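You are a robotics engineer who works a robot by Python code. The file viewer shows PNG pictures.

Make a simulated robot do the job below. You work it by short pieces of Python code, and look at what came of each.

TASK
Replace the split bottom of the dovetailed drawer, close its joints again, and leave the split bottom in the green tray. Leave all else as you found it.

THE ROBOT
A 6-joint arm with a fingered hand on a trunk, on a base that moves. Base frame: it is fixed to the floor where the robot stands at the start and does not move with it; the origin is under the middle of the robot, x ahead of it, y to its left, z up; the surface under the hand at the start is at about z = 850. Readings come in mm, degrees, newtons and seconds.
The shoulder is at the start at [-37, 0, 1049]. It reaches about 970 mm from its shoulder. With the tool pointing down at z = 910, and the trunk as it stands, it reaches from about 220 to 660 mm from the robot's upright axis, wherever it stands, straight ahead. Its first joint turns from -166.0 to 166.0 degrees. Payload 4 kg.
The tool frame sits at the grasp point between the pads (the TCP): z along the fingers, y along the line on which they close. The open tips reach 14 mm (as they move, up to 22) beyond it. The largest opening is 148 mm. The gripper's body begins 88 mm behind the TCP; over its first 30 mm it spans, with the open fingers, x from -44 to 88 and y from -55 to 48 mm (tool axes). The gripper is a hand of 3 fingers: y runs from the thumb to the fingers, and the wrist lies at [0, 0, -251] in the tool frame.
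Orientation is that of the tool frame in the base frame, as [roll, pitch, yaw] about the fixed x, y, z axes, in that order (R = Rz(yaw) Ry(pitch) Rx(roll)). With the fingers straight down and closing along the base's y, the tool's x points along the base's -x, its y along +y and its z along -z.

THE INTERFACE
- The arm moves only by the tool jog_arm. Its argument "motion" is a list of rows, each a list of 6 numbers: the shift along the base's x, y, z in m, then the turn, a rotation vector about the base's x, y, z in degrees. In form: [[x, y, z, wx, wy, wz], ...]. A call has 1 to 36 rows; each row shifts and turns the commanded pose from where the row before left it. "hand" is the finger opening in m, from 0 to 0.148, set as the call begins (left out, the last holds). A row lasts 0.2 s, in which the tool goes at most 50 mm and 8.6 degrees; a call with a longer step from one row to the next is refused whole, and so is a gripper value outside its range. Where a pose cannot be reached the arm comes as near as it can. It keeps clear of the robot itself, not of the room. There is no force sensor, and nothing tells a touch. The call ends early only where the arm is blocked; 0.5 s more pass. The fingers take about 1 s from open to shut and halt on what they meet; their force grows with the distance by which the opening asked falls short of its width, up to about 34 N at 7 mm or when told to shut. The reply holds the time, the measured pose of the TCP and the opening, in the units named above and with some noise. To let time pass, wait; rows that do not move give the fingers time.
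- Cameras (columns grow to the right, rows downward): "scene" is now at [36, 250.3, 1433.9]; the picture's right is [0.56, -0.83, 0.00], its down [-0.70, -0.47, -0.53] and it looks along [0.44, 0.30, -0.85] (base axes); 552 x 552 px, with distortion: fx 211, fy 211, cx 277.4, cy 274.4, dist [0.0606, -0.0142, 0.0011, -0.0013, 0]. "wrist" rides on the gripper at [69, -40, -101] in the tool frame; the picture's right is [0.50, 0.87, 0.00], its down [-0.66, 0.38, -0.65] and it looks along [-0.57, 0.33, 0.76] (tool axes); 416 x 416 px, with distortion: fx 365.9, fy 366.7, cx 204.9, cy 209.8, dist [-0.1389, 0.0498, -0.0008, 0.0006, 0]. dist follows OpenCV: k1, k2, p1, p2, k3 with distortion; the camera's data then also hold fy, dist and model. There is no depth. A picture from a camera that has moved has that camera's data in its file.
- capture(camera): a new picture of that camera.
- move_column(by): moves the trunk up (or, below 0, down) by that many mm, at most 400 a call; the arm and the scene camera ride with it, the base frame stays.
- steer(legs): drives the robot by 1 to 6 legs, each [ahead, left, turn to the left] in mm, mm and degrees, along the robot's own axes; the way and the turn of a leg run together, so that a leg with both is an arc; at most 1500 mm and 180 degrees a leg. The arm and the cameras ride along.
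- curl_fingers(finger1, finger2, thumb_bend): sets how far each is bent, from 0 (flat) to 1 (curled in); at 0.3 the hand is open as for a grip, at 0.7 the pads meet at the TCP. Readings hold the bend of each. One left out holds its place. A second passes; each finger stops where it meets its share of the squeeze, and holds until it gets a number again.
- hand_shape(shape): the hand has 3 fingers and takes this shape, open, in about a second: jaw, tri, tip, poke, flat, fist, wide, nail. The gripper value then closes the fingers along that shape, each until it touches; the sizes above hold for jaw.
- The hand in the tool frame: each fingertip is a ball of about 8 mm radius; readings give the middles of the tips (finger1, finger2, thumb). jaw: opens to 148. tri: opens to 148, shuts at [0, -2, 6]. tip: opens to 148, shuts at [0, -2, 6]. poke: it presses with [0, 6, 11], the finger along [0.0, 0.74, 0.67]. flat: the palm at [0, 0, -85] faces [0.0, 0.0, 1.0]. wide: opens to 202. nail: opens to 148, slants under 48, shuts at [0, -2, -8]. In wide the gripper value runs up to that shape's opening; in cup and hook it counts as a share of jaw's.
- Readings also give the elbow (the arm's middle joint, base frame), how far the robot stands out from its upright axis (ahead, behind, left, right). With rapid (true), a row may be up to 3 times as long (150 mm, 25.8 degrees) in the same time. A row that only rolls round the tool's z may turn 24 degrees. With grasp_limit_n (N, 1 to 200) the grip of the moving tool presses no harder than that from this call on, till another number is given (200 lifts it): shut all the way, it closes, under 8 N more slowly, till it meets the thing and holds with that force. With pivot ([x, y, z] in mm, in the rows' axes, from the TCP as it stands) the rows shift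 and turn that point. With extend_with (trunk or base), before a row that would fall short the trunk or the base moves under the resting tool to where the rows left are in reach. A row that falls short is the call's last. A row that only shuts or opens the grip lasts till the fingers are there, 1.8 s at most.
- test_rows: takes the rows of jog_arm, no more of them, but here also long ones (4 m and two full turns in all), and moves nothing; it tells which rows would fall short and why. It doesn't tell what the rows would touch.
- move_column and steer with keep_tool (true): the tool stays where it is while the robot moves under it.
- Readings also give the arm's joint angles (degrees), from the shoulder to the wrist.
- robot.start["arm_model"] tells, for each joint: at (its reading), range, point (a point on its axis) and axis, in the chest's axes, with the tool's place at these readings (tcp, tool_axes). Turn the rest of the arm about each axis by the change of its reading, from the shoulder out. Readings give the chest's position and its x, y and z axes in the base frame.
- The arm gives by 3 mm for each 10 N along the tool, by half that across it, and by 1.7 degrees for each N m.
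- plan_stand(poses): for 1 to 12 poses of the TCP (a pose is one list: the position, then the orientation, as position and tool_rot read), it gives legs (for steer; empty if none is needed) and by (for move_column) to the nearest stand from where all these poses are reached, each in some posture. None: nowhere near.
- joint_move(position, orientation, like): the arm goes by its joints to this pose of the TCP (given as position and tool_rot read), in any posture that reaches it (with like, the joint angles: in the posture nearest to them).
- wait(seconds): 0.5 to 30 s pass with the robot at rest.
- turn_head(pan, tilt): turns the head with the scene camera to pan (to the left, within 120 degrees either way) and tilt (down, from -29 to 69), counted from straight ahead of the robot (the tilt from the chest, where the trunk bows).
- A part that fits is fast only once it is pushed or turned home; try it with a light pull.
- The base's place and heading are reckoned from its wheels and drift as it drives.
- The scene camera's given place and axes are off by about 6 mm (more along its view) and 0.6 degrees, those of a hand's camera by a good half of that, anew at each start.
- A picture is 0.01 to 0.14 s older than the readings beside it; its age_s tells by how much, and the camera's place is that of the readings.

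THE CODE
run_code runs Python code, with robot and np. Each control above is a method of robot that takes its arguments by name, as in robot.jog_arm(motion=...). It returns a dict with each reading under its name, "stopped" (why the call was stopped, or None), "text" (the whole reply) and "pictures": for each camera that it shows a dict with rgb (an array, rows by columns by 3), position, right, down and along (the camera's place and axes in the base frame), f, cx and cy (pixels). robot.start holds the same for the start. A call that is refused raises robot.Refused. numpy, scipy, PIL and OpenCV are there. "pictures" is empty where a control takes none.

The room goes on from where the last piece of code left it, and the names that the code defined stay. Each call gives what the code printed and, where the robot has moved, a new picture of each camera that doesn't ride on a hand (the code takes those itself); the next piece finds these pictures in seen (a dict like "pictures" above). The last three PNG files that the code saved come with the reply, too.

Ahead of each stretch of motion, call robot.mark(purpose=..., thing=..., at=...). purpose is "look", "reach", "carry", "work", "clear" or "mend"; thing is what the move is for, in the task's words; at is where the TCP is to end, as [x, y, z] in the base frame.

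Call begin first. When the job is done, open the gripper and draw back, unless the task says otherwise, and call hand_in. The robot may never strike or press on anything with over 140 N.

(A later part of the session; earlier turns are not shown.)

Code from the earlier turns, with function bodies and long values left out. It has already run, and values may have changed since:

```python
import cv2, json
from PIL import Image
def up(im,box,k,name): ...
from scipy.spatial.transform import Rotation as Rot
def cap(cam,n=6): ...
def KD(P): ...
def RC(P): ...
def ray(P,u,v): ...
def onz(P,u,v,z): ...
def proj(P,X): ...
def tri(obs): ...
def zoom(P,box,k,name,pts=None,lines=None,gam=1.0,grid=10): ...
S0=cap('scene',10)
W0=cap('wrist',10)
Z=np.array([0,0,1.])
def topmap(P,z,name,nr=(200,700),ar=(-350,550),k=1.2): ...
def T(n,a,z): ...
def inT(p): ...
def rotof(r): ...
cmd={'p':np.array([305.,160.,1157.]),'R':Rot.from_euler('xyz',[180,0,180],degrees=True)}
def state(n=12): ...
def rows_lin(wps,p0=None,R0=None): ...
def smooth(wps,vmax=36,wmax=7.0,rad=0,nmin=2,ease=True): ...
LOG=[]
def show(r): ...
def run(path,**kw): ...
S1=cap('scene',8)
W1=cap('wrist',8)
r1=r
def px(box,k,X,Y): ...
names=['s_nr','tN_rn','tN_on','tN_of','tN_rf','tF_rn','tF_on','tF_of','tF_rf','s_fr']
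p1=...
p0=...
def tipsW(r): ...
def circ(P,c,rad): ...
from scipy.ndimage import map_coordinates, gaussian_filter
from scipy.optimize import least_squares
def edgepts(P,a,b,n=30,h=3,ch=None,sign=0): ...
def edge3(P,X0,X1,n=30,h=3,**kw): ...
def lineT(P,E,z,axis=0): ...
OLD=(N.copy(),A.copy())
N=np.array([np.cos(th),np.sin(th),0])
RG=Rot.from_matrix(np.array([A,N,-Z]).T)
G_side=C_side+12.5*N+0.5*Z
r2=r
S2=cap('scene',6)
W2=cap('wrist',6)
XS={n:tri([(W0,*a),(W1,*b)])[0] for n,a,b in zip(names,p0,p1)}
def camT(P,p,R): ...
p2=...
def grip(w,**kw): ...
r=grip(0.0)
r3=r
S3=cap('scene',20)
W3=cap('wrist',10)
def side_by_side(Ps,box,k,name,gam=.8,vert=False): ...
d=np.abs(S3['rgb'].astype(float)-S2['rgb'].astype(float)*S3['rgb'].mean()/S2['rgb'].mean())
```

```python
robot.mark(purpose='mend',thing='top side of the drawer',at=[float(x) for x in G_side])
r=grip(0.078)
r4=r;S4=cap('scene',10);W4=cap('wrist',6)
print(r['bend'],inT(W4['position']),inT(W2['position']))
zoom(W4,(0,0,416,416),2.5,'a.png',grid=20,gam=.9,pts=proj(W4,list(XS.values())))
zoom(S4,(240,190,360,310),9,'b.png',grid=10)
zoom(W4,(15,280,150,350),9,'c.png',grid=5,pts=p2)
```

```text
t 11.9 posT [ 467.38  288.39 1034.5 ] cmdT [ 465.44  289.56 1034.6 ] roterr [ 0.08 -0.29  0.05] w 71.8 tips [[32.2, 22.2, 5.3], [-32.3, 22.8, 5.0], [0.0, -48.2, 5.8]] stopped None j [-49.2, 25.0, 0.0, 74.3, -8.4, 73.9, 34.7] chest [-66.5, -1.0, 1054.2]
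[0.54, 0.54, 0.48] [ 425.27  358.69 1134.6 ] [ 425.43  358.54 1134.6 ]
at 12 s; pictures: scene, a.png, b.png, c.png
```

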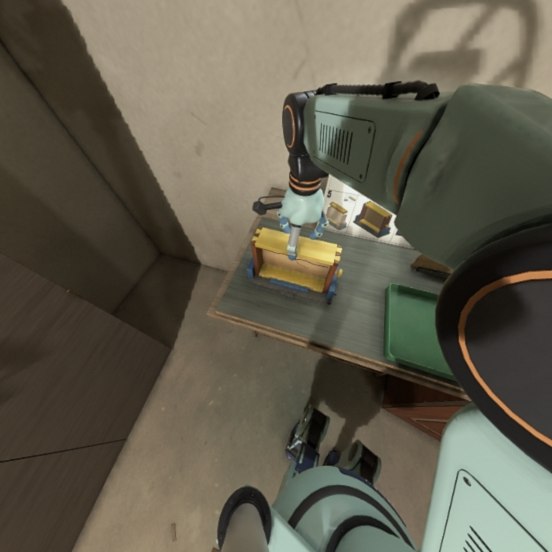

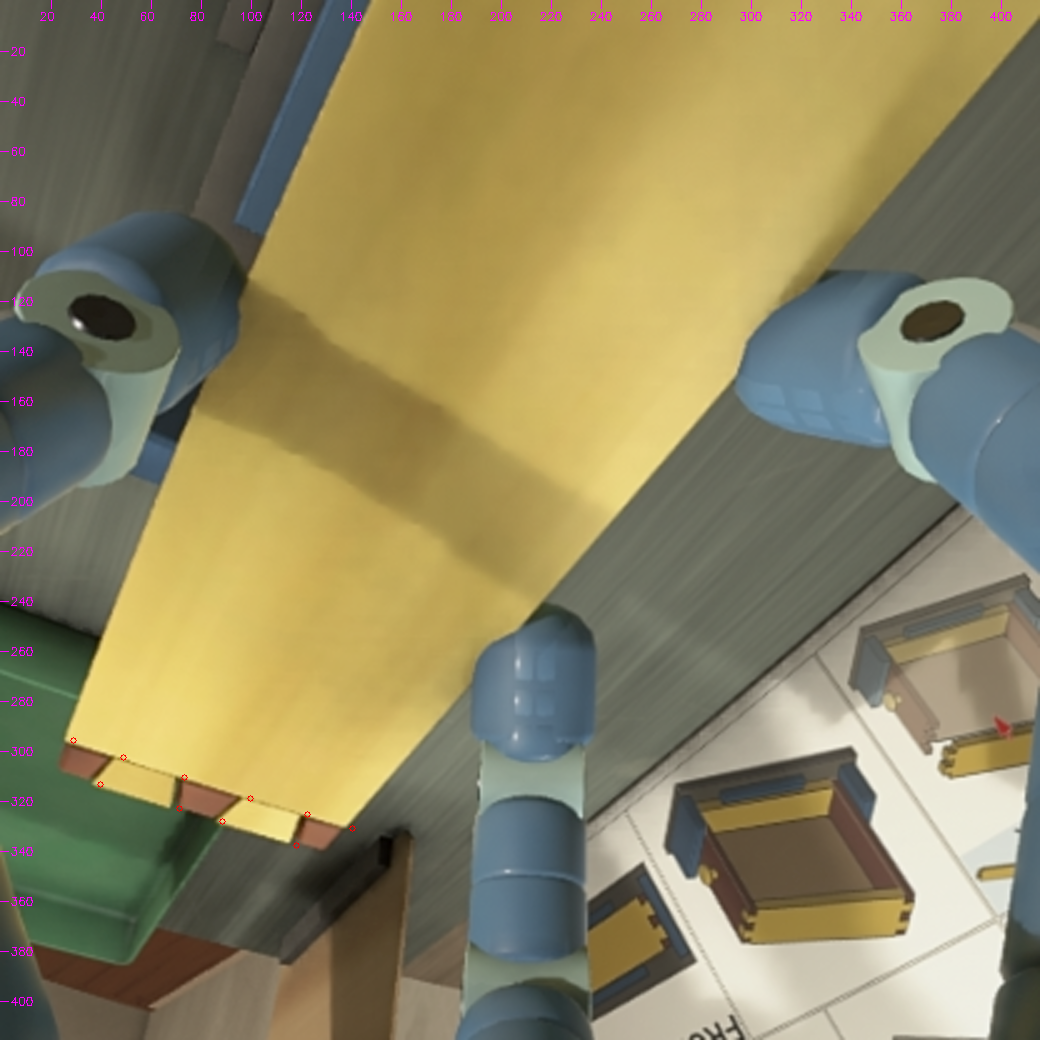

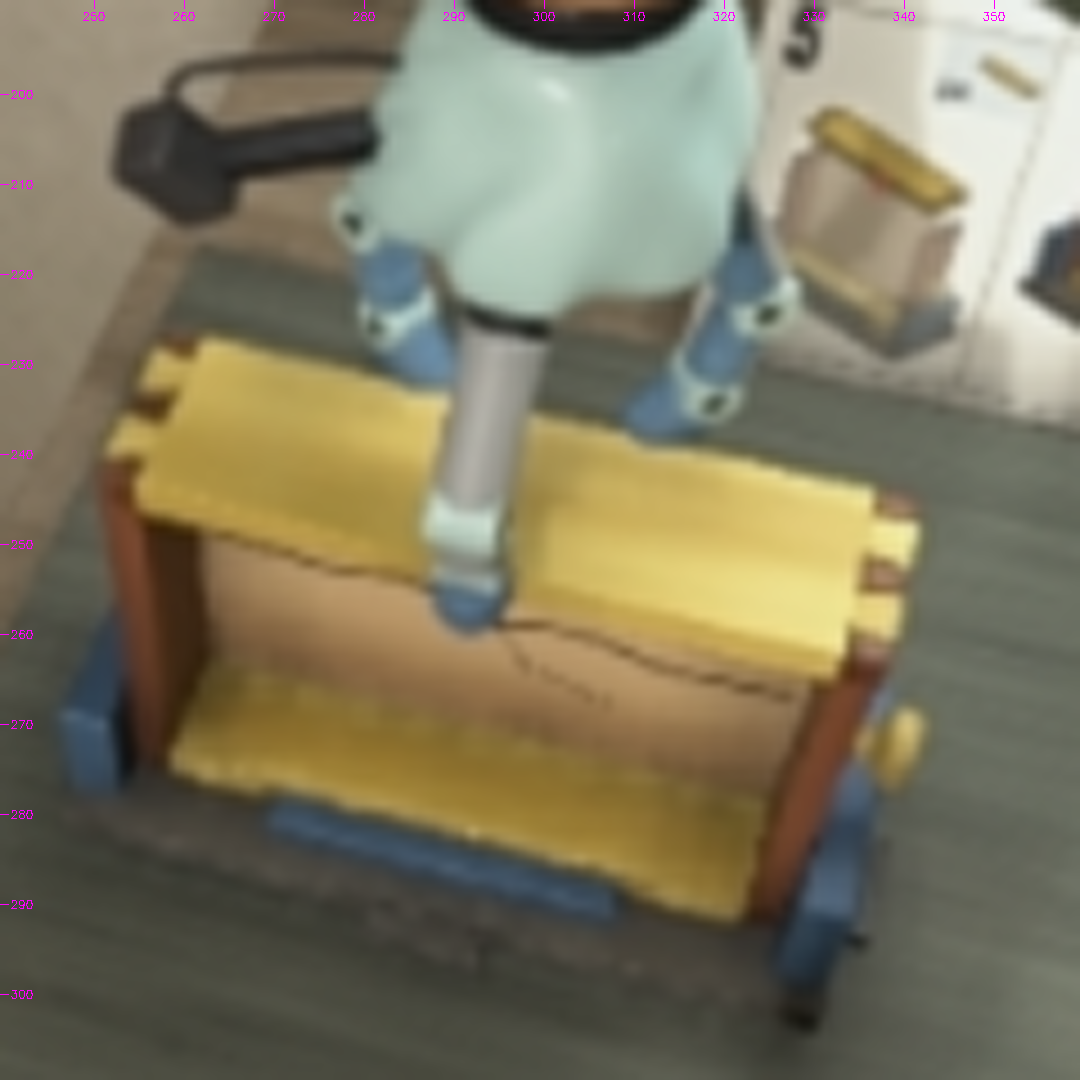

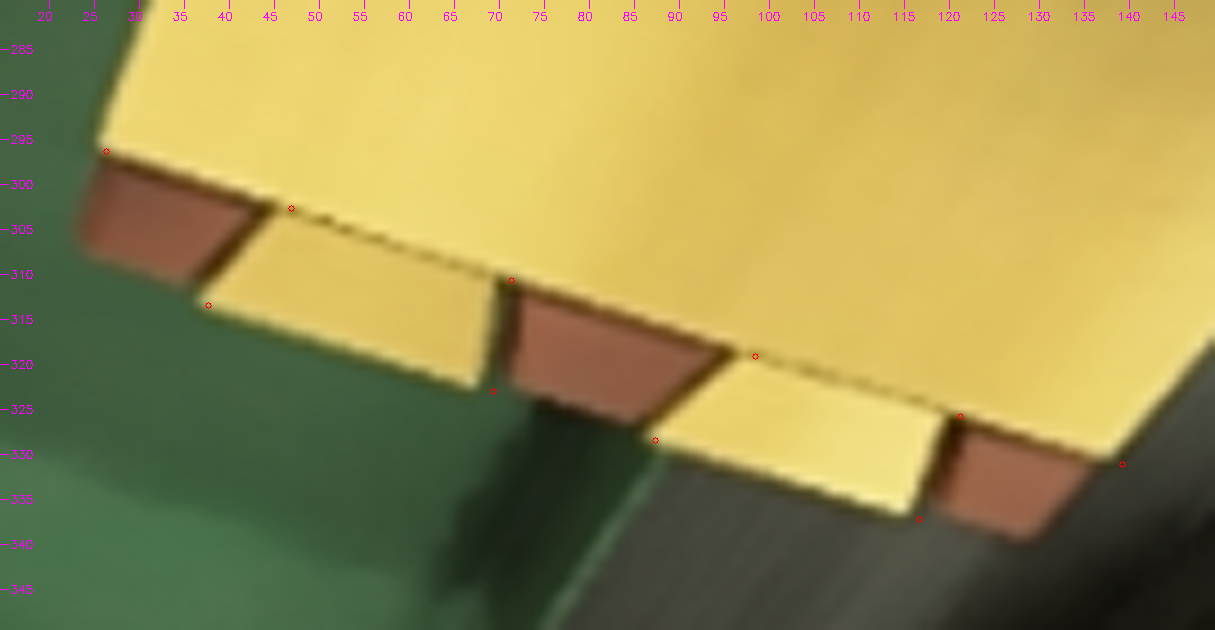

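```python
robot.mark(purpose='work',thing='top side of the drawer',at=[float(x) for x in G_side+30*Z])
r=run([(G_side+dz*Z,RG) for dz in (1.5,3.5,6,8)])
r5=r;S5=cap('scene',10);W5=cap('wrist',6)
print(r['bend'],inT(W5['position']))
zoom(W5,(0,0,416,416),2.5,'a.png',grid=20,gam=.9,pts=proj(W5,list(XS.values())))
zoom(S5,(240,190,360,310),9,'b.png',grid=10)
zoom(W5,(15,270,150,350),9,'c.png',grid=5,pts=p2)
```

```text
t 13.1 posT [ 466.55  288.74 1042.2 ] cmdT [ 465.44  289.56 1042.6 ] roterr [ 0.08 -0.29  0.05] w 76.3 tips [[37.4, 23.2, 5.9], [-37.3, 22.7, 6.3], [0.3, -49.2, 6.1]] stopped None j [-49.3, 24.9, 0.0, 73.2, -8.3, 75.1, 34.6] chest [-66.6, -1.0, 1054.2]
[0.51, 0.51, 0.48] [ 428.4   358.71 1142.6 ]
at 13 s; pictures: scene, a.png, b.png, c.png
```

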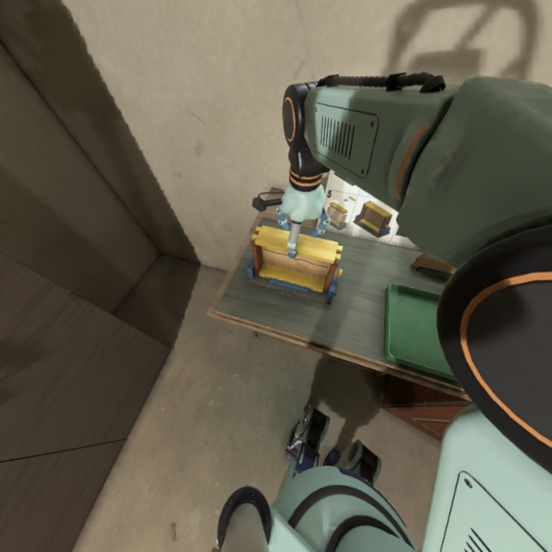

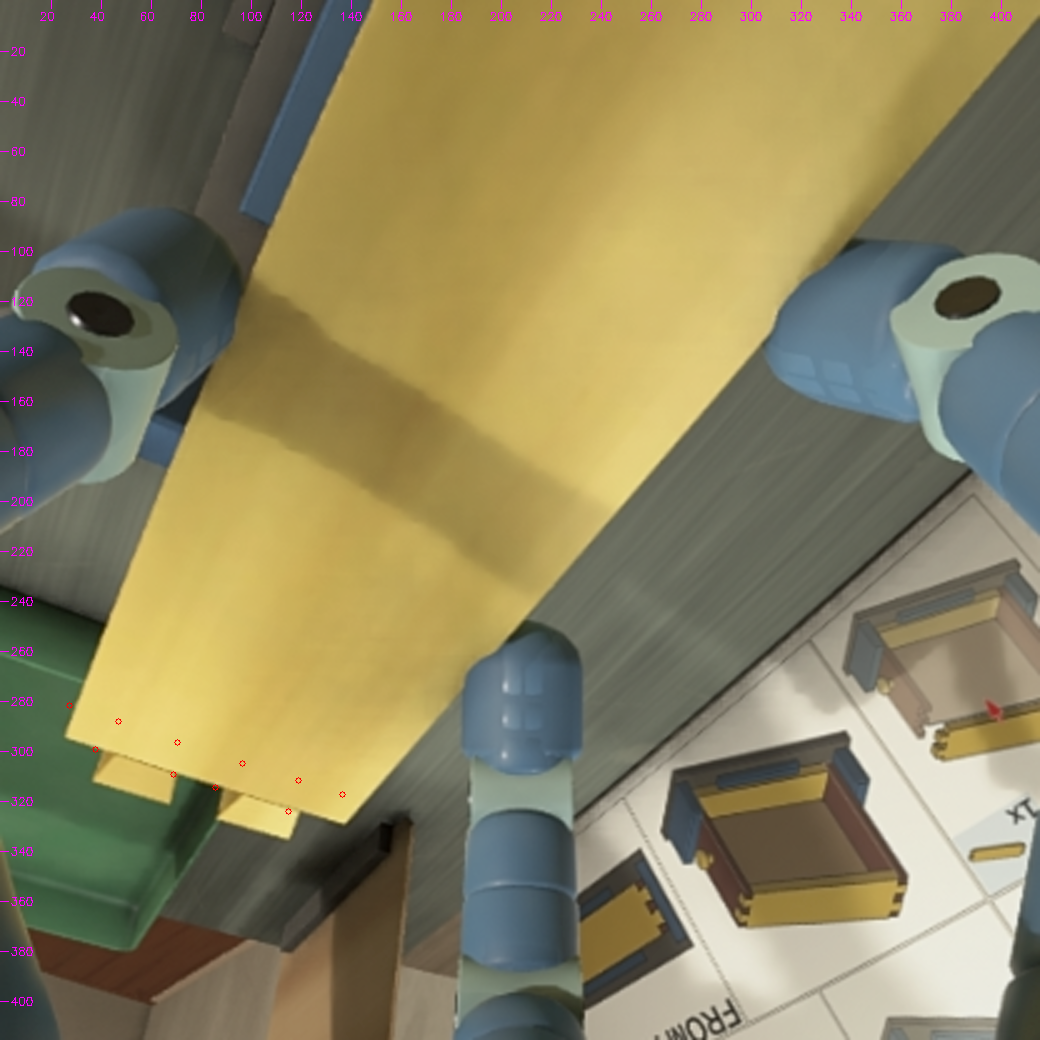

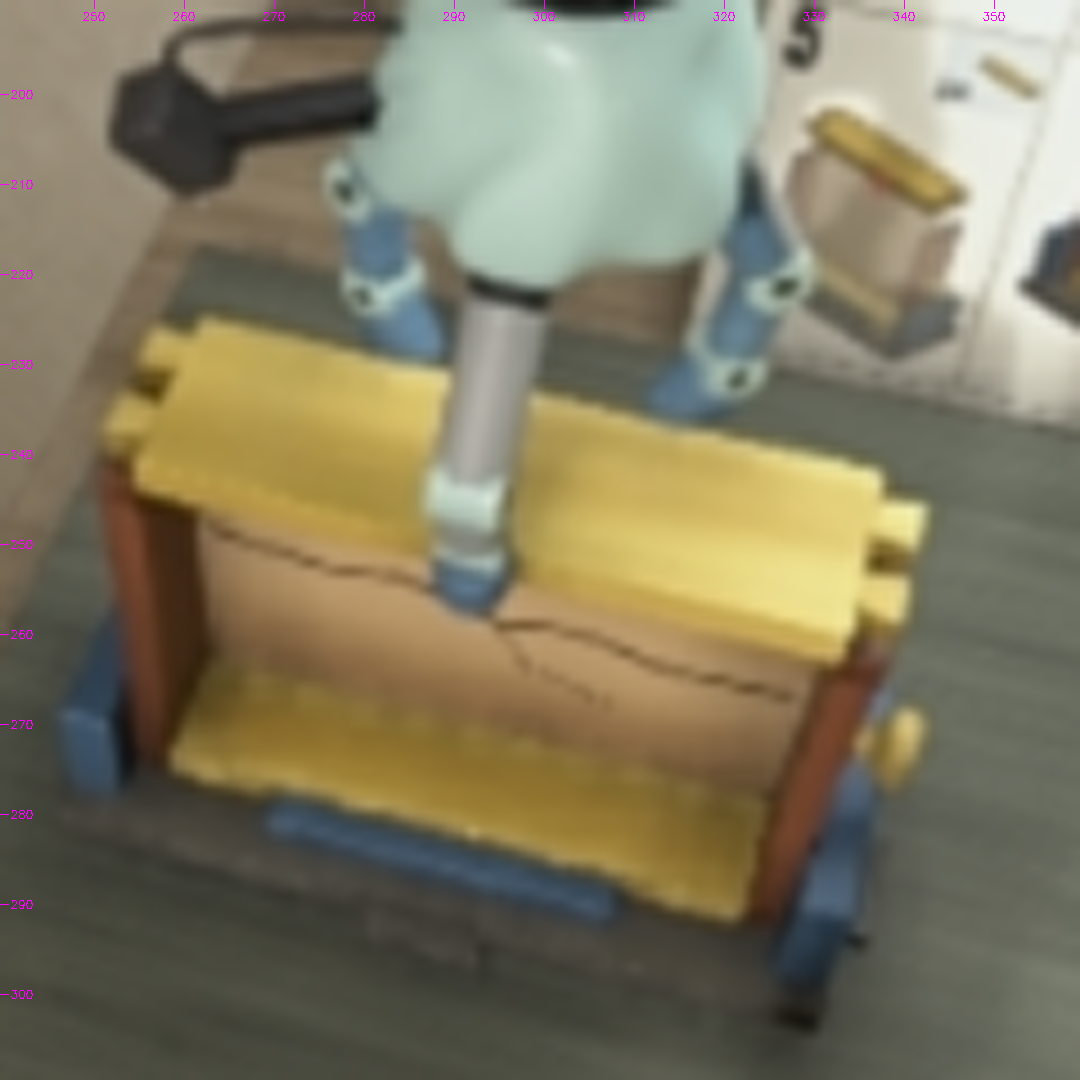

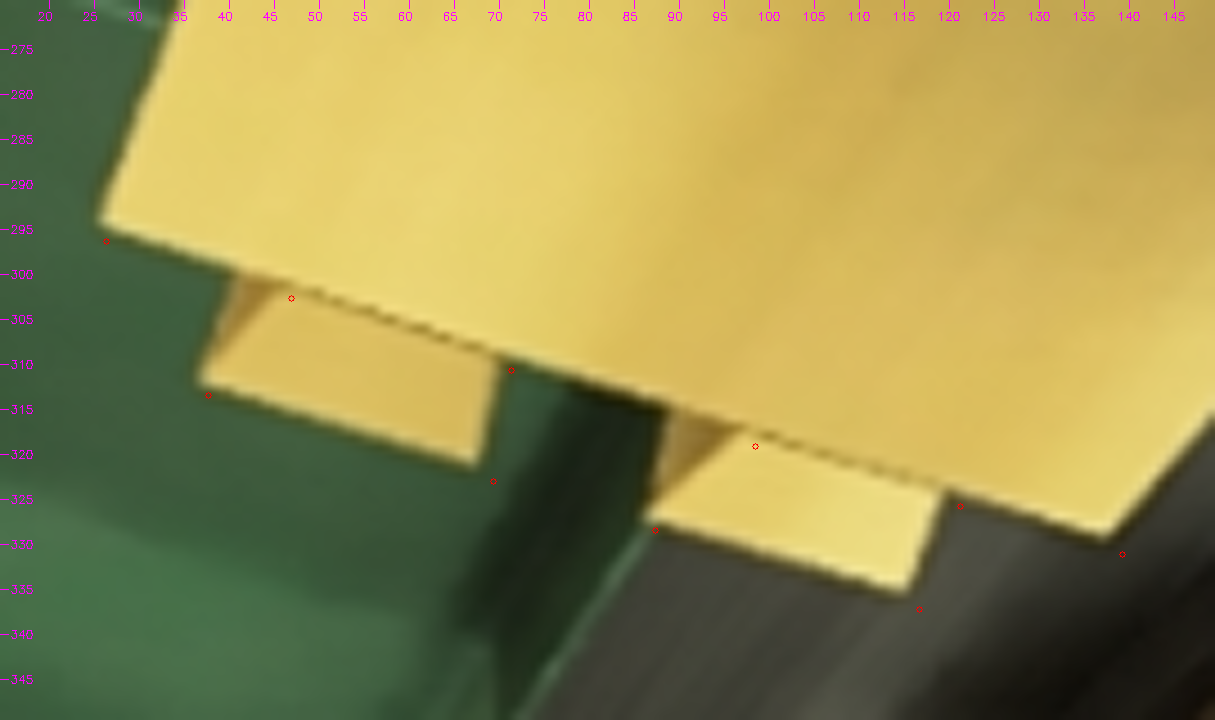

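```python
def gray(P): return cv2.cvtColor(P['rgb'],cv2.COLOR_RGB2GRAY)
def track(Pa,Pb,mask,guess=None,n=150):
    ga,gb=gray(Pa),gray(Pb)
    q=cv2.goodFeaturesToTrack(ga,n,0.02,5,mask=mask)
    q0=None if guess is None else guess(q[:,0]).astype(np.float32)[:,None]
    fl=0 if guess is None else cv2.OPTFLOW_USE_INITIAL_FLOW
    q2,st,er=cv2.calcOpticalFlowPyrLK(ga,gb,q,q0,winSize=(13,13),maxLevel=2,flags=fl)
    return q[st[:,0]==1,0],q2[st[:,0]==1,0]
m=np.zeros((416,416),np.uint8); m[270:400,250:400]=255
a,b=track(W4,W5,m)
# sheet plane from W1-W2
res=[tri([(W4,*x),(W5,*y)]) for x,y in zip(a,b)]
print(np.median([inT(x[0]) for x in res],0),np.median([x[1][0] for x in res],0))
for P in (W1,W2,W3,W4,W5): print(inT(P['position']),(Rot.from_matrix(RC(P).T)*Rot.from_matrix(RC(W2).T).inv()).as_rotvec(degrees=True))
for P,r in ((W1,r1),(W2,r2),(W3,r3),(W4,r4),(W5,r5)): print(r['position'],r['tool_rot'],r['joint angles'],r['robot x, y, heading'],r['chest position'], camT(P,np.array(r['position']),rotof(r))[0])
# compare with a pure 8 mm rise
W5b=dict(W4); W5b['position']=W4['position']+8*Z
res=[tri([(W4,*x),(W5b,*y)]) for x,y in zip(a,b)]
print(np.median([inT(x[0]) for x in res],0),np.median([x[1][0] for x in res],0))
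print(np.median(a,0),np.median(b-a,0))
```

```text
[714.33 130.01 928.82] [ 1.1 -0.2]
[ 420.71  360.55 1196.1 ] [-0.28  0.3   0.44]
[ 425.43  358.54 1134.6 ] [0. 0. 0.]
[ 425.33  358.88 1134.2 ] [-0.   -0.04 -0.  ]
[ 425.27  358.69 1134.6 ] [ 0.01 -0.02  0.03]
[ 428.4   358.71 1142.6 ] [0.15 0.07 0.08]
[358.6, 408.9, 1095.9] [-179.7, 0.3, 106.8] [-50.5, 23.8, 0.0, 66.3, -8.1, 83.6, 34.3] [0.4, 1.1, -0.2] [-66.5, -1.0, 1054.2] [  68.91  -38.48 -100.36]
[367.4, 408.1, 1034.5] [179.7, 0.0, 106.3] [-49.1, 25.0, 0.0, 74.3, -8.4, 73.9, 34.7] [0.4, 1.1, -0.2] [-66.5, -1.0, 1054.2] [  70.33  -41.53 -100.32]
[367.4, 408.2, 1034.4] [179.7, 0.0, 106.4] [-49.2, 25.0, 0.0, 74.3, -8.4, 73.9, 34.7] [0.4, 1.1, -0.2] [-66.5, -1.0, 1054.2] [  70.65  -41.54 -100.02]
[367.3, 408.3, 1034.5] [179.7, 0.0, 106.4] [-49.2, 25.0, 0.0, 74.3, -8.4, 73.9, 34.7] [0.4, 1.1, -0.2] [-66.5, -1.0, 1054.2] [  70.33  -41.53 -100.32]
[366.4, 408.4, 1042.2] [179.7, 0.0, 106.4] [-49.3, 24.9, 0.0, 73.2, -8.3, 75.1, 34.6] [0.4, 1.1, -0.2] [-66.6, -1.0, 1054.2] [  70.    -37.56 -100.6 ]
[710.39 128.47 936.3 ] [-0.2  0. ]
[341. 329.] [-1.64 -6.26]
at 13 s; pictures: none, as the robot has not moved
```

```python
RG0=Rot.from_matrix(np.array([OLD[1],OLD[0],-Z]).T)
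FR={'W0':(W0,np.array([305.,160.,1157.]),Rot.from_euler('xyz',[180,0,180],degrees=True)),
    'W1':(W1,462*OLD[0]+286*OLD[1]+1095*Z,RG0),'W2':(W2,G_side,RG),'W5':(W5,G_side+8*Z,RG)}
mt=np.array([69.,-39.6,-100.8]); mR=Rot.concatenate([camT(*v)[1] for v in FR.values()]).mean()
print([camT(*v)[0] for v in FR.values()])
def wcam(P,p,R,mt_=None,mR_=None):
    Q=dict(P); mt_=mt if mt_ is None else mt_; mR_=mR if mR_ is None else mR_
    M=(R*mR_).as_matrix(); Q['position']=p+R.apply(mt_); Q['right'],Q['down'],Q['along']=M.T; return Q
C={k:wcam(*v) for k,v in FR.items()}; C['S']=S1
# sheet plane
pa=tri([(C['W0'],265,266.5),(C['W1'],375.5,162)])[0]; print('sheet bl',inT(pa))
a,b=track(W4,W5,m)
m2=np.zeros((416,416),np.uint8); m2[200:410,250:410]=255
a=cv2.goodFeaturesToTrack(gray(W1),80,.03,6,mask=m2)[:,0]
def rectify(P,o,eu,ev,w,h,k):
    U,V=np.meshgrid(np.arange(w*k)/k,np.arange(h*k)/k)
    G=o+U[...,None]*eu+V[...,None]*ev
    uv=proj(P,G.reshape(-1,3)).reshape(*U.shape,2).astype(np.float32)
    return cv2.remap(P['rgb'],uv[...,0],uv[...,1],cv2.INTER_CUBIC),uv
tl=np.radians(15); up_=np.cos(tl)*Z+np.sin(tl)*OLD[0]
o=pa+230*up_+10*OLD[1]
ims={k:rectify(P,o,-OLD[1],-up_,300,250,1.5) for k,P in C.items()}
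Image.fromarray(np.concatenate([np.concatenate([ims['W0'][0],ims['W1'][0]],1),np.concatenate([ims['W2'][0],ims['S'][0]],1)])).save('a.png')
```

```text
[array([  68.1,  -38.1, -101.6]), array([  70.49,  -37.85, -101.1 ]), array([  68.98,  -40.01, -100.  ]), array([  69.15,  -37.04, -100.  ])]
sheet bl [704.54 263.37 850.82]
at 13 s; pictures: a.png
```

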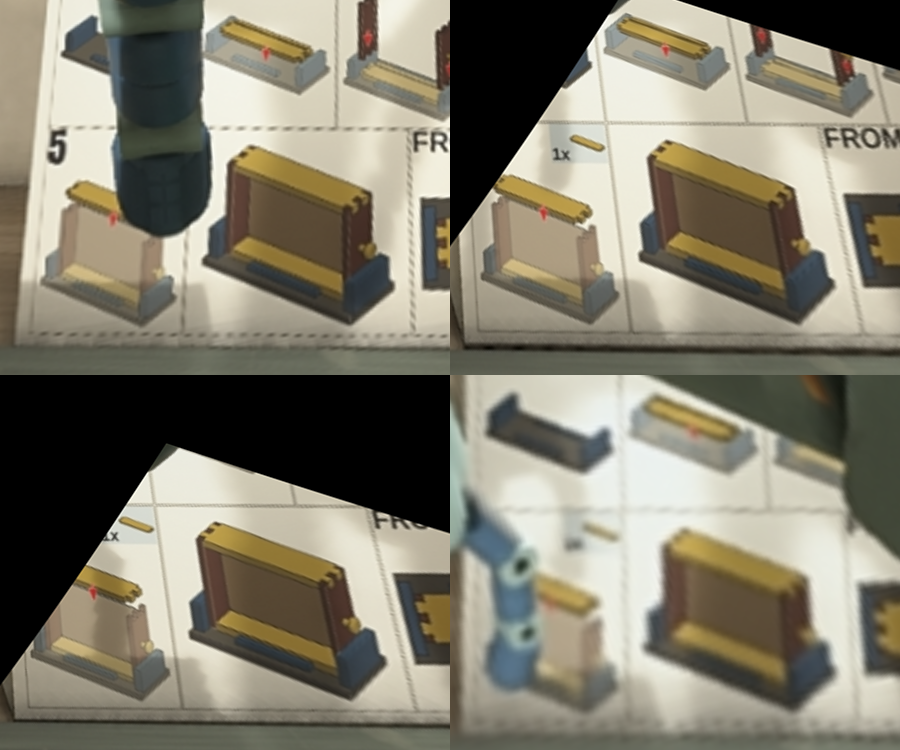

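```python
def ncc_match(A_,B_,x,y,hw=12,sr=14):
    x=int(x);y=int(y)
    if min(x,y)<hw+sr or y+hw+sr>=B_.shape[0] or x+hw+sr>=B_.shape[1]: return None
    t=A_[y-hw:y+hw+1,x-hw:x+hw+1]; s=B_[y-hw-sr:y+hw+sr+1,x-hw-sr:x+hw+sr+1]
    if (t.sum(2)==0).any() or (s.sum(2)==0).mean()>.2: return None
    c=cv2.matchTemplate(s,t,cv2.TM_CCOEFF_NORMED); _,mx,_,(i,j)=cv2.minMaxLoc(c)
    if mx<0.88 or not(0<i<2*sr and 0<j<2*sr): return None
    dx=.5*(c[j,i-1]-c[j,i+1])/(c[j,i-1]-2*c[j,i]+c[j,i+1]); dy=.5*(c[j-1,i]-c[j+1,i])/(c[j-1,i]-2*c[j,i]+c[j+1,i])
    return x+i-sr+dx,y+j-sr+dy
tl=np.radians(26); up_=np.cos(tl)*Z+np.sin(tl)*OLD[0]
o=pa+250*up_+20*OLD[1]
C['S']=S0
ims={k:rectify(P,o,-OLD[1],-up_,320,280,1.5) for k,P in C.items()}
Image.fromarray(np.concatenate([np.concatenate([ims['W0'][0],ims['W1'][0]],1),np.concatenate([ims['W2'][0],ims['S'][0]],1)])).save('a.png')
ref=ims['W1'][0]; g=cv2.cvtColor(ref,cv2.COLOR_RGB2GRAY)
mk=cv2.erode((g>0).astype(np.uint8),np.ones((31,31)))*255; mk[360:]=0
fp=cv2.goodFeaturesToTrack(cv2.GaussianBlur(g,(0,0),1.5),60,.03,14,mask=mk)[:,0]
OBS={}
def samp(uv,x,y): return tuple(float(map_coordinates(uv[...,k],[[y],[x]],order=1)[0]) for k in range(2))
for i,(x,y) in enumerate(fp):
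    ob={'W1':samp(ims['W1'][1],int(x),int(y))}
    for k in ['W0','W2','W5','S']:
        q=ncc_match(cv2.GaussianBlur(ref,(0,0),2 if k=='S' else .6),ims[k][0],x,y)
        if q: ob[k]=samp(ims[k][1],*q)
    if len(ob)>=3: OBS['sh%d'%i]=ob
print(len(OBS),[sum(k in o_ for o_ in OBS.values()) for k in C])
for n,a_,b_,c_ in zip(names,p0,p1,p2): OBS[n]={'W0':a_,'W1':b_,'W2':c_}
OBS['tF_of']['S']=(342.0,247.8); OBS['s_fr']['S']=(337.3,244.0); OBS['tN_on']['S']=(339.3,260.3)
zoom(W1,(70,40,150,165),9,'b.png',grid=5,gam=.6)
zoom(W2,(40,0,125,205),6,'c.png',grid=5,gam=.6)
```

```text
38 [34, 38, 29, 29, 17]
at 13 s; pictures: a.png, b.png, c.png
```

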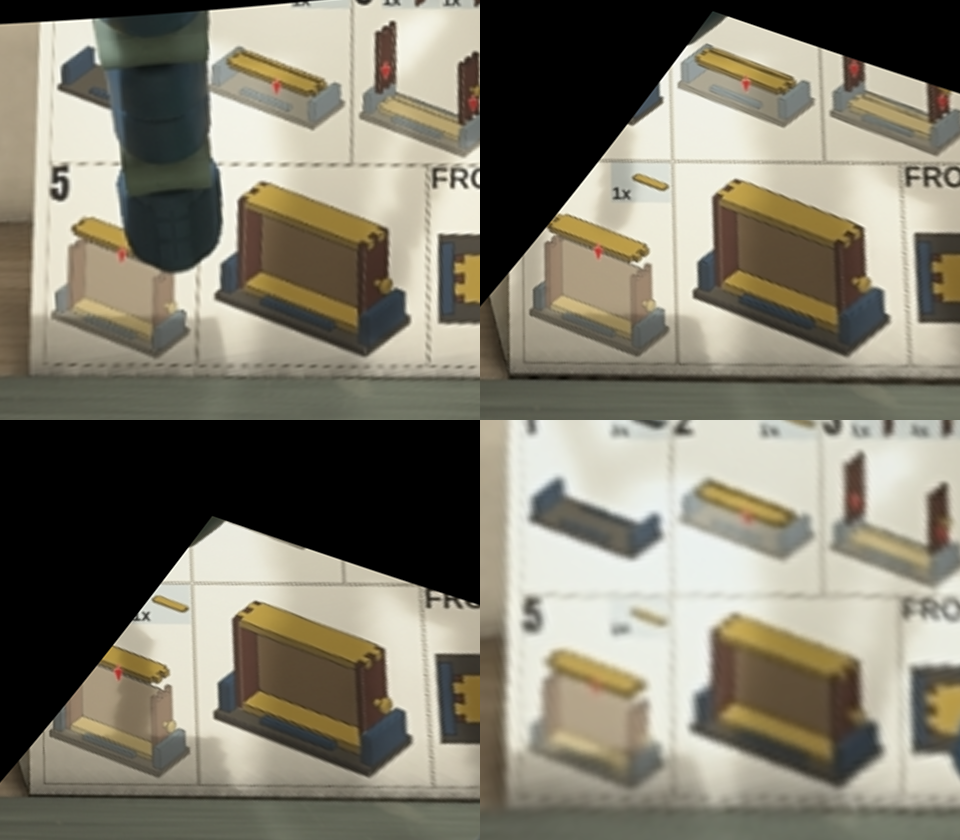

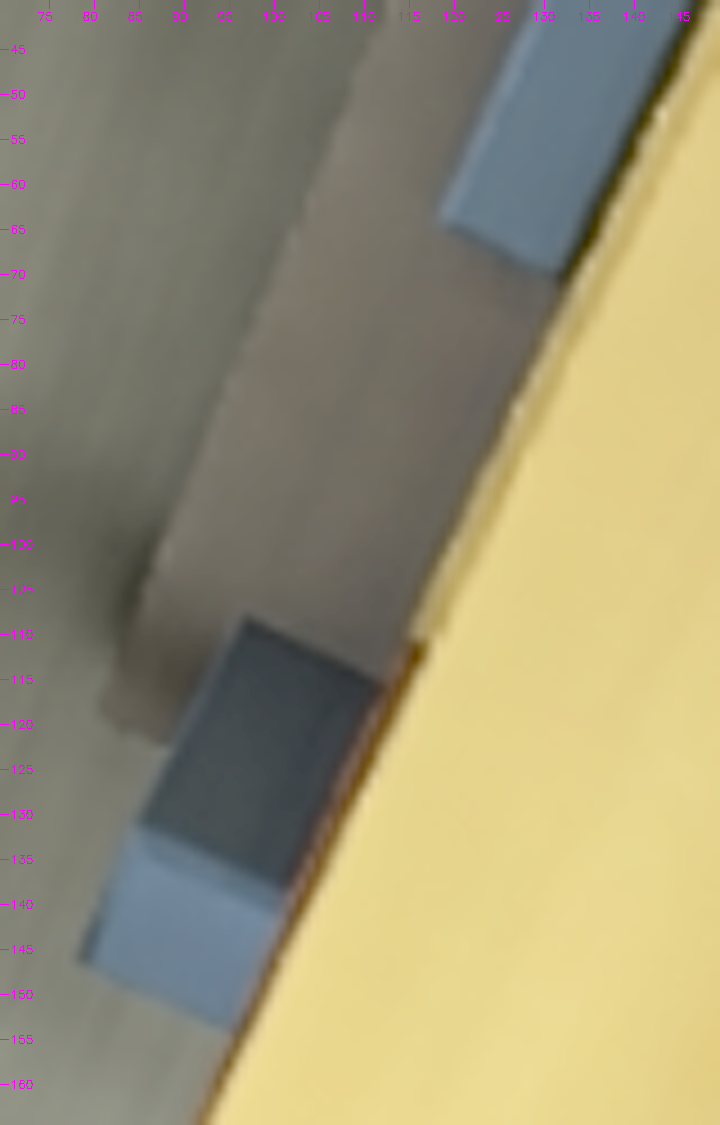

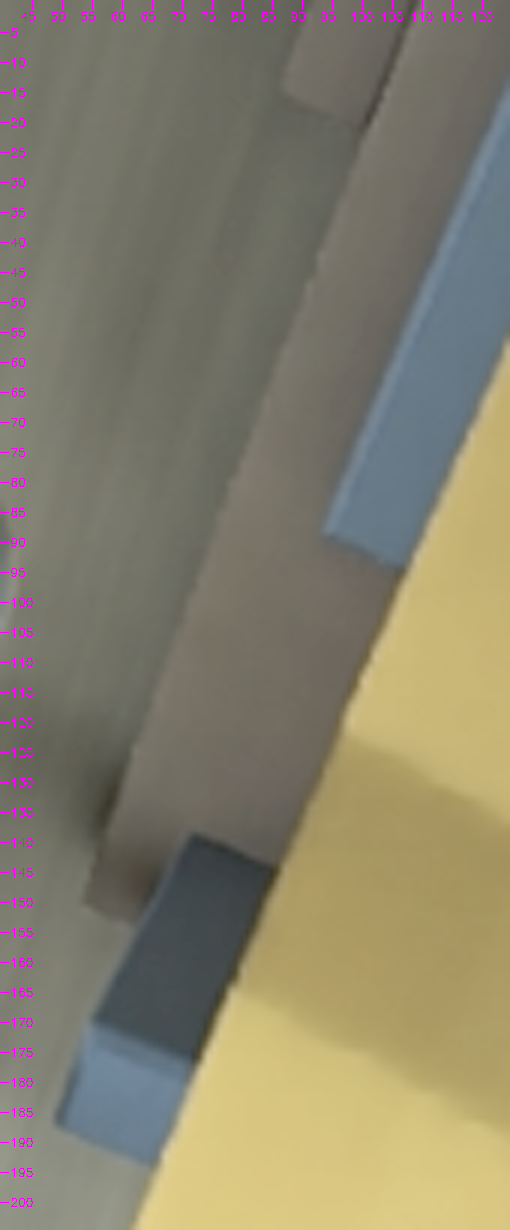

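```python
b0=(230,70)
OBS['bar_r']={'W0':px(b0,5,512,256),'W1':px((70,40),9,438,218),'W2':px((40,0),6,323,533)}
OBS['base_top']={'W0':px(b0,5,227,108),'W1':px((70,40),9,98,710),'W2':px((40,0),6,84,903)}
OBS['blk']={'W0':px(b0,5,294,168),'W1':px((70,40),9,247,617),'W2':px((40,0),6,194,833)}
OBS['tab']={'W0':px(b0,5,693,176),'W2':px((40,0),6,282,93)}
OBS['nb_c1']={'W0':px((0,160),4,170,410),'W1':px((95,285),8,536,720)}
OBS['nb_c2']={'W0':px((0,160),4,122,430),'W1':px((95,285),8,502,803)}
OBS['hold_tl']={'W0':px((0,160),4,210,149),'W1':px((95,285),8,535,207)}
OBS['hold_bl']={'W0':px((0,160),4,222,103),'W1':px((95,285),8,507,118),'S':px((390,210),8,212,488)}
OBS['crackfork']={'W0':(371,204),'S':(295.5,259)}
OBS['knob']={'W0':(269.5,174.5),'S':(340.3,272)}
OBS['tablefl']={'W0':(338,335),'S':(271.3,187)}
OBS['matfl']={'W0':(380,283),'S':(261,217)}
def fastproj(P,X):
    Xc=(np.atleast_2d(X)-P['position'])@np.array([P['right'],P['down'],P['along']]).T
    x=Xc[:,0]/Xc[:,2];y=Xc[:,1]/Xc[:,2];r2=x*x+y*y;k1,k2,q1,q2,k3=P['dist']
    f=1+k1*r2+k2*r2*r2
    return np.c_[P['f']*(x*f+2*q1*x*y+q2*(r2+2*x*x))+P['cx'],P['fy']*(y*f+q1*(r2+2*y*y)+2*q2*x*y)+P['cy']]
mt0=np.array([69.,-39.2,-100.8]); mR0=mR
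def BA(FR,OBS,verbose=True,sp=.4,sr=.08):
    keys=list(FR); pn=list(OBS)
    def cams(x):
        mt_=mt0+x[0:3]; mR_=Rot.from_rotvec(x[3:6],degrees=True)*mR0
        Cc={}
        for i,k in enumerate(keys):
            P,p,R=FR[k]; d=x[12+6*i:18+6*i]
            Cc[k]=wcam(P,p+d[:3],Rot.from_rotvec(d[3:],degrees=True)*R,mt_,mR_)
        Q=dict(S0); Q['position']=S0['position']+x[6:9]; Q['right'],Q['down'],Q['along']=(Rot.from_rotvec(x[9:12],degrees=True).as_matrix()@RC(S0).T).T; Cc['S']=Q
        return Cc,mt_,mR_
    nc=12+6*len(keys); C0,_,_=cams(np.zeros(nc))
    X0=np.array([tri([(C0[k],*uv) for k,uv in OBS[n].items()])[0] for n in pn])
    idx={k:[i for i,n in enumerate(pn) if k in OBS[n]] for k in keys+['S']}
    uvs={k:np.array([OBS[pn[i]][k] for i in idx[k]]) for k in idx}
    sig=np.r_[[2.2]*3,[.3]*3,[5,5,6],[.5]*3,([sp]*3+[sr]*3)*len(keys)]
    def f(x):
        Cc,_,_=cams(x); X=x[nc:].reshape(-1,3); out=[x[:nc]/sig]
        for k in idx:
            if idx[k]:
                e=((fastproj(Cc[k],X[idx[k]])-uvs[k])/.3).ravel()
                out.append(np.sign(e)*np.sqrt(2*(np.sqrt(1+e*e)-1)))
        return np.concatenate(out)
    sol=least_squares(f,np.r_[np.zeros(nc),X0.ravel()],max_nfev=60)
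    Cc,mt_,mR_=cams(sol.x); X=dict(zip(pn,sol.x[nc:].reshape(-1,3)))
    cov=np.linalg.pinv(sol.jac.T@sol.jac)
    if verbose:
        print('mount',sol.x[:6],'+-',np.sqrt(np.diag(cov))[:6]); print('scene',sol.x[6:12])
        for i,k in enumerate(keys): print(k,sol.x[12+6*i:18+6*i], np.median(np.abs(fastproj(Cc[k],np.array([X[pn[j]] for j in idx[k]]))-uvs[k])))
    return Cc,mt_,mR_,X,sol.x
CC,mt,mR,XP,xs=BA(FR,OBS)
for n in XP:
    if not n.startswith('sh'): print(n,inT(XP[n]),[(proj(CC[k],XP[n])[0]-uv).round(1) for k,uv in OBS[n].items()])
d=ray(CC['W0'],*px(b0,5,222,91)); t=(XP['base_top']-CC['W0']['position'])@N/(d@N); print('base bottom',inT(CC['W0']['position']+t*d))
```

```text
mount [-1.83  0.07  0.75 -0.13 -0.16 -0.22] +- [1.22 1.16 2.09 0.09 0.1  0.21]
scene [-0.45  3.8   5.91 -0.02 -0.38 -0.44]
W0 [ 0.01  0.03 -0.13  0.02  0.   -0.01] 0.05125831644861023
W1 [ 0.05  0.25  0.33 -0.12  0.21 -0.05] 0.06694022587674908
W2 [-0.27 -0.4  -0.46  0.07 -0.13  0.02] 0.05413603159135505
W5 [ 0.21  0.1   0.23  0.03 -0.07  0.05] 0.056849621135484085
s_nr [ 423.63  191.66 1035.24] [array([-0. ,  0.2]), array([-0.3,  0. ]), array([ 0.1, -0.1])]
tN_rn [ 433.59  191.87 1035.23] [array([ 0.1, -0.1]), array([0.1, 0.2]), array([-0. , -0.1])]
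tN_on [ 431.67  179.45 1035.21] [array([-0. ,  0.2]), array([-0.,  0.]), array([ 0. , -0.1]), array([0. , 0.5])]
tN_of [ 448.3   179.67 1035.26] [array([ 0., -0.]), array([-0.2, -0.1]), array([0.2, 0.1])]
tN_rf [ 445.92  191.74 1035.28] [array([-0.,  0.]), array([0.1, 0. ]), array([-0.1, -0. ])]
tF_rn [ 459.91  191.87 1035.37] [array([ 0., -0.]), array([0.4, 0.1]), array([-0.2, -0.1])]
tF_on [ 457.84  179.58 1035.18] [array([-0.1,  0.3]), array([ 0.1, -0. ]), array([-0.2, -0.1])]
tF_of [ 474.38  179.54 1035.38] [array([-0. , -0.3]), array([ 0.1, -0.1]), array([-0. ,  0.2]), array([-0.1, -0.5])]
tF_rf [ 472.21  191.87 1035.22] [array([ 0.1, -0.2]), array([0.3, 0.3]), array([-0.1, -0.1])]
s_fr [ 482.22  191.92 1035.28] [array([-0.1,  0.1]), array([ 0.1, -0.1]), array([-0.1,  0. ]), array([-0. , -0.1])]
bar_r [409.94 231.54 893.31] [array([ 0.2, -0.3]), array([ 0. , -0.2]), array([0.1, 0.5])]
base_top [398.   160.53 883.21] [array([ 0.1, -0.1]), array([-0.2, -0. ]), array([0.3, 0.1])]
blk [408.08 179.32 884.2 ] [array([-0.4,  0.8]), array([-0.4, -0.3]), array([ 0., -0.])]
tab [386.83 270.51 878.7 ] [array([-0.1,  0.1]), array([-0., -0.])]
nb_c1 [600.98 -53.91 997.5 ] [array([ 0.1, -0.3]), array([0.1, 0.3])]
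nb_c2 [ 600.84  -64.1  1007.23] [array([ 0.1, -0.2]), array([0.1, 0.2])]
hold_tl [601.05 -75.58 889.88] [array([-0.1,  0.2]), array([-0.1, -0.2])]
hold_bl [594.32 -76.49 872.96] [array([ 0. , -0.2]), array([0.1, 0.4]), array([-0.3,  0.1])]
crackfork [465.2  288.53 956.97] [array([ 0. , -0.1]), array([ 0. , -0.3])]
knob [451.68 161.85 963.55] [array([-0. ,  0.1]), array([-0. ,  0.4])]
tablefl [879.33 497.68 860.86] [array([-0. ,  0.1]), array([-0.1,  0.3])]
matfl [685.42 475.77 869.44] [array([ 0. , -0.1]), array([ 0.1, -0.2])]
base bottom [398.   160.77 874.04]
at 13 s; pictures: none, as the robot has not moved
```

```python
SC=lambda P: {**P,**{k:CC['S'][k] for k in ('position','right','down','along')}}
print('mat near',inT(onz(CC['S'],214,311,872)),inT(onz(CC['S'],518,406,872)))
P_park=T(352,145,887.5)
robot.mark(purpose='carry',thing='top side of the drawer',at=[float(x) for x in P_park])
pth=[(G_side+dz*Z,RG) for dz in (11,16,23)]
sv=cmd['p'].copy(); cmd['p']=pth[-1][0]
pth+=smooth([(G_side+36*Z,RG),(T(352,200,1066),RG),(T(352,145,960),RG),(P_park+14*Z,RG)],vmax=30,rad=22)
cmd['p']=sv
print(np.array([inT(p) for p,_ in pth])); print(robot.test_rows(motion=rows_lin(pth))['text'])
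```

```text
mat near [279.66 473.87 872.  ] [ 281.22 -269.89  872.  ]
[[ 465.44  289.56 1045.6 ]
 [ 465.44  289.56 1050.6 ]
 [ 465.44  289.56 1057.6 ]
 [ 463.95  288.38 1065.34]
 [ 452.78  279.56 1070.06]
 [ 431.05  262.41 1069.21]
 [ 409.29  245.23 1068.32]
 [ 387.54  228.06 1067.44]
 [ 365.79  210.89 1066.55]
 [ 352.29  195.38 1056.67]
 [ 352.    182.55 1032.37]
 [ 352.    169.78 1007.76]
 [ 352.    157.01  983.14]
 [ 352.    146.17  958.06]
 [ 352.    145.    930.62]
 [ 352.    145.    911.21]
 [ 352.    145.    901.5 ]]
every row is in reach
fingertips at the last pose, as now bent (base frame): [[310.0, 280.0, 896.0], [331.0, 209.0, 896.0], [252.0, 224.0, 896.0]]
at 13 s; pictures: scene
```

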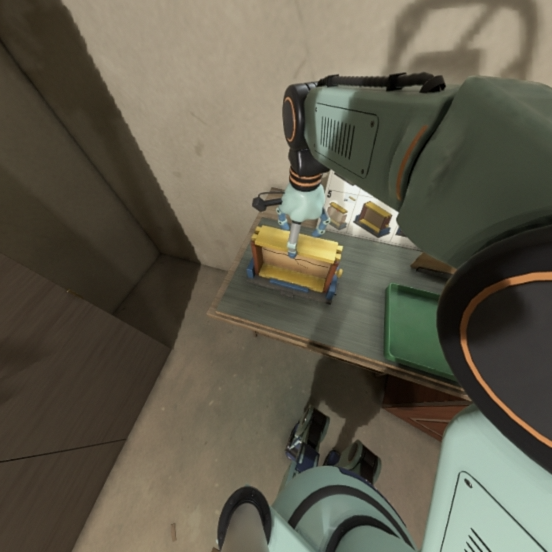

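```python
r=run(pth,hand=0.074)
r6=r;S6=cap('scene',10);W6=cap('wrist',6); FR['W6']=(W6,cmd['p'].copy(),cmd['R'])
zoom(W6,(0,0,416,416),2.5,'a.png',grid=20,gam=.9)
zoom(S6,(240,210,420,380),6,'b.png',grid=10)
```

```text
t 16.9 posT [353.33 143.65 902.9 ] cmdT [352.  145.  901.5] roterr [-0.22  0.04  0.05] w 74.1 tips [[35.0, 21.8, 5.4], [-35.2, 22.6, 5.9], [-0.3, -48.0, 5.7]] stopped None j [-37.4, 10.6, 0.0, 120.4, -9.8, 41.4, 28.0] chest [-66.6, -1.0, 1054.2]
at 17 s; pictures: scene, a.png, b.png
```

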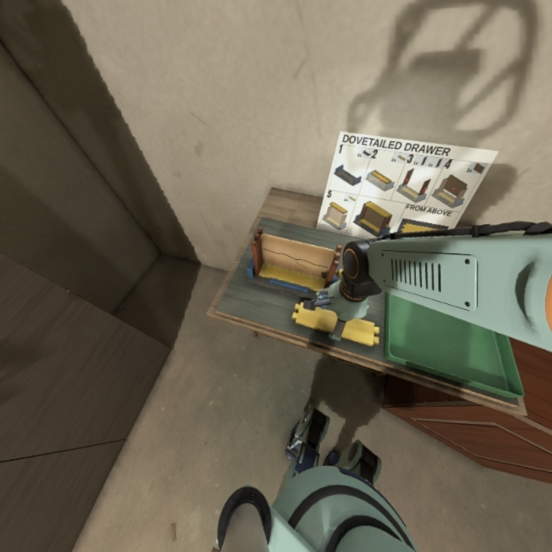

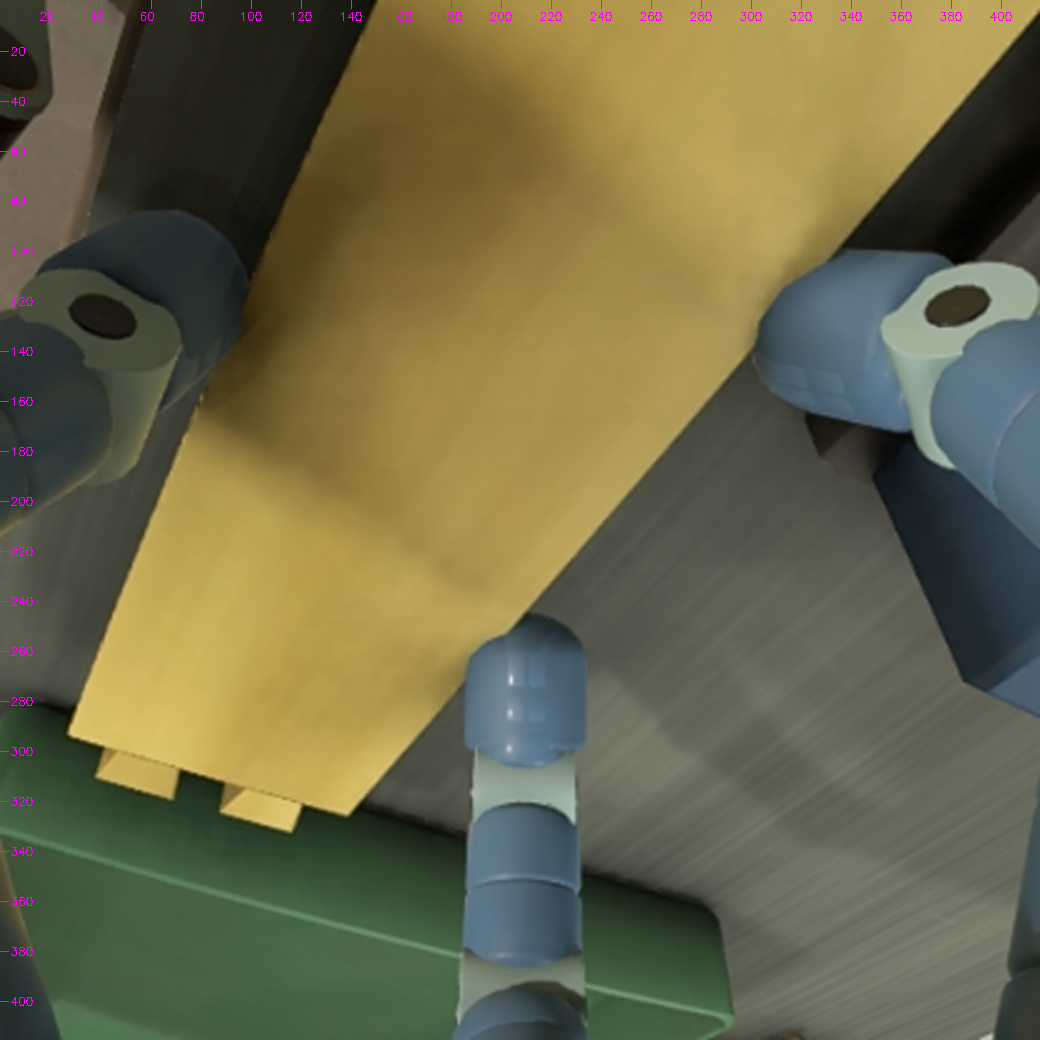

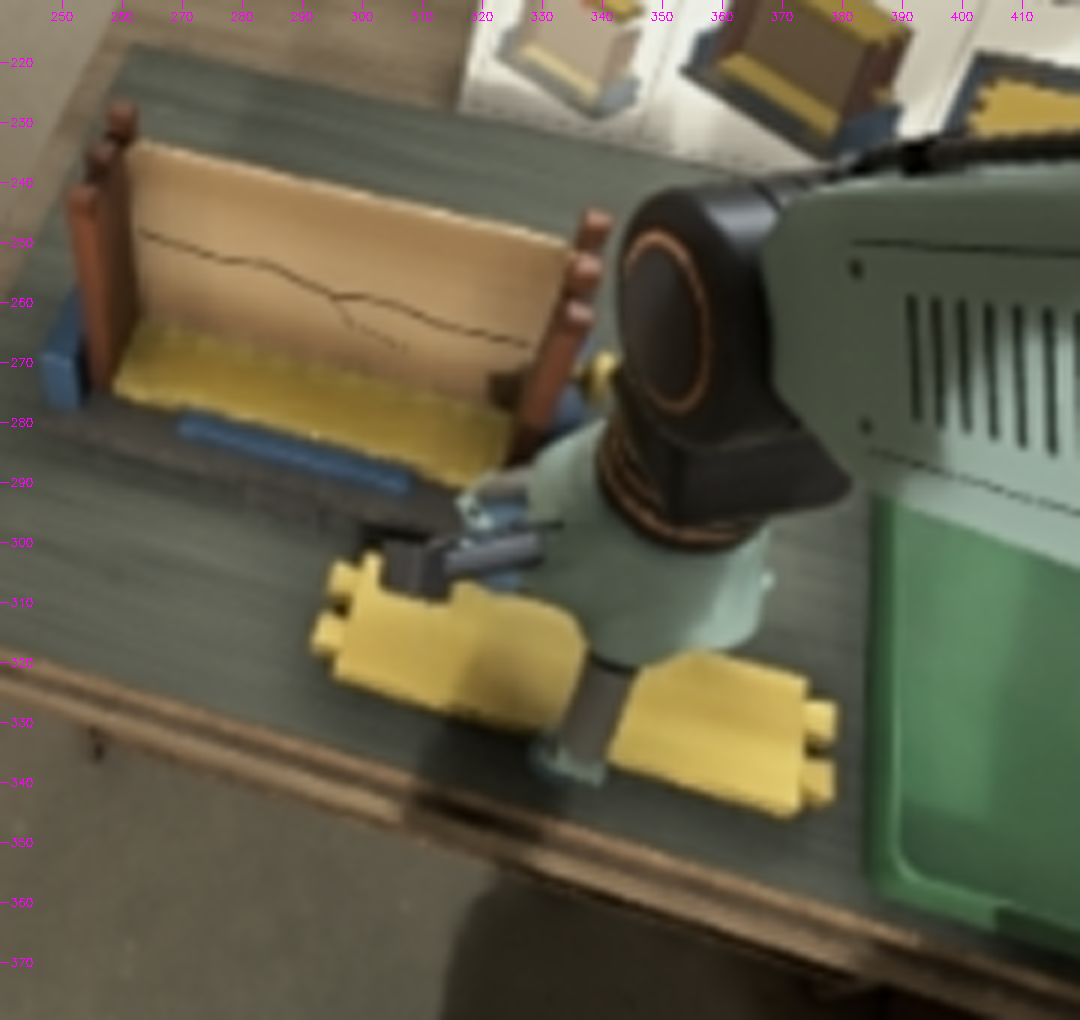

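```python
zoom(W6,(305,150,416,300),7,'a.png',grid=5,gam=.5,pts=proj(wcam(*FR['W6']),[XP['base_top'],T(398,160.5,873),XP['blk']]))
zoom(W6,(0,265,310,416),4,'b.png',grid=10,gam=.7)
zoom(W0,(0,0,170,170),6,'c.png',grid=10,gam=.7)
```

```text
at 17 s; pictures: a.png, b.png, c.png
```

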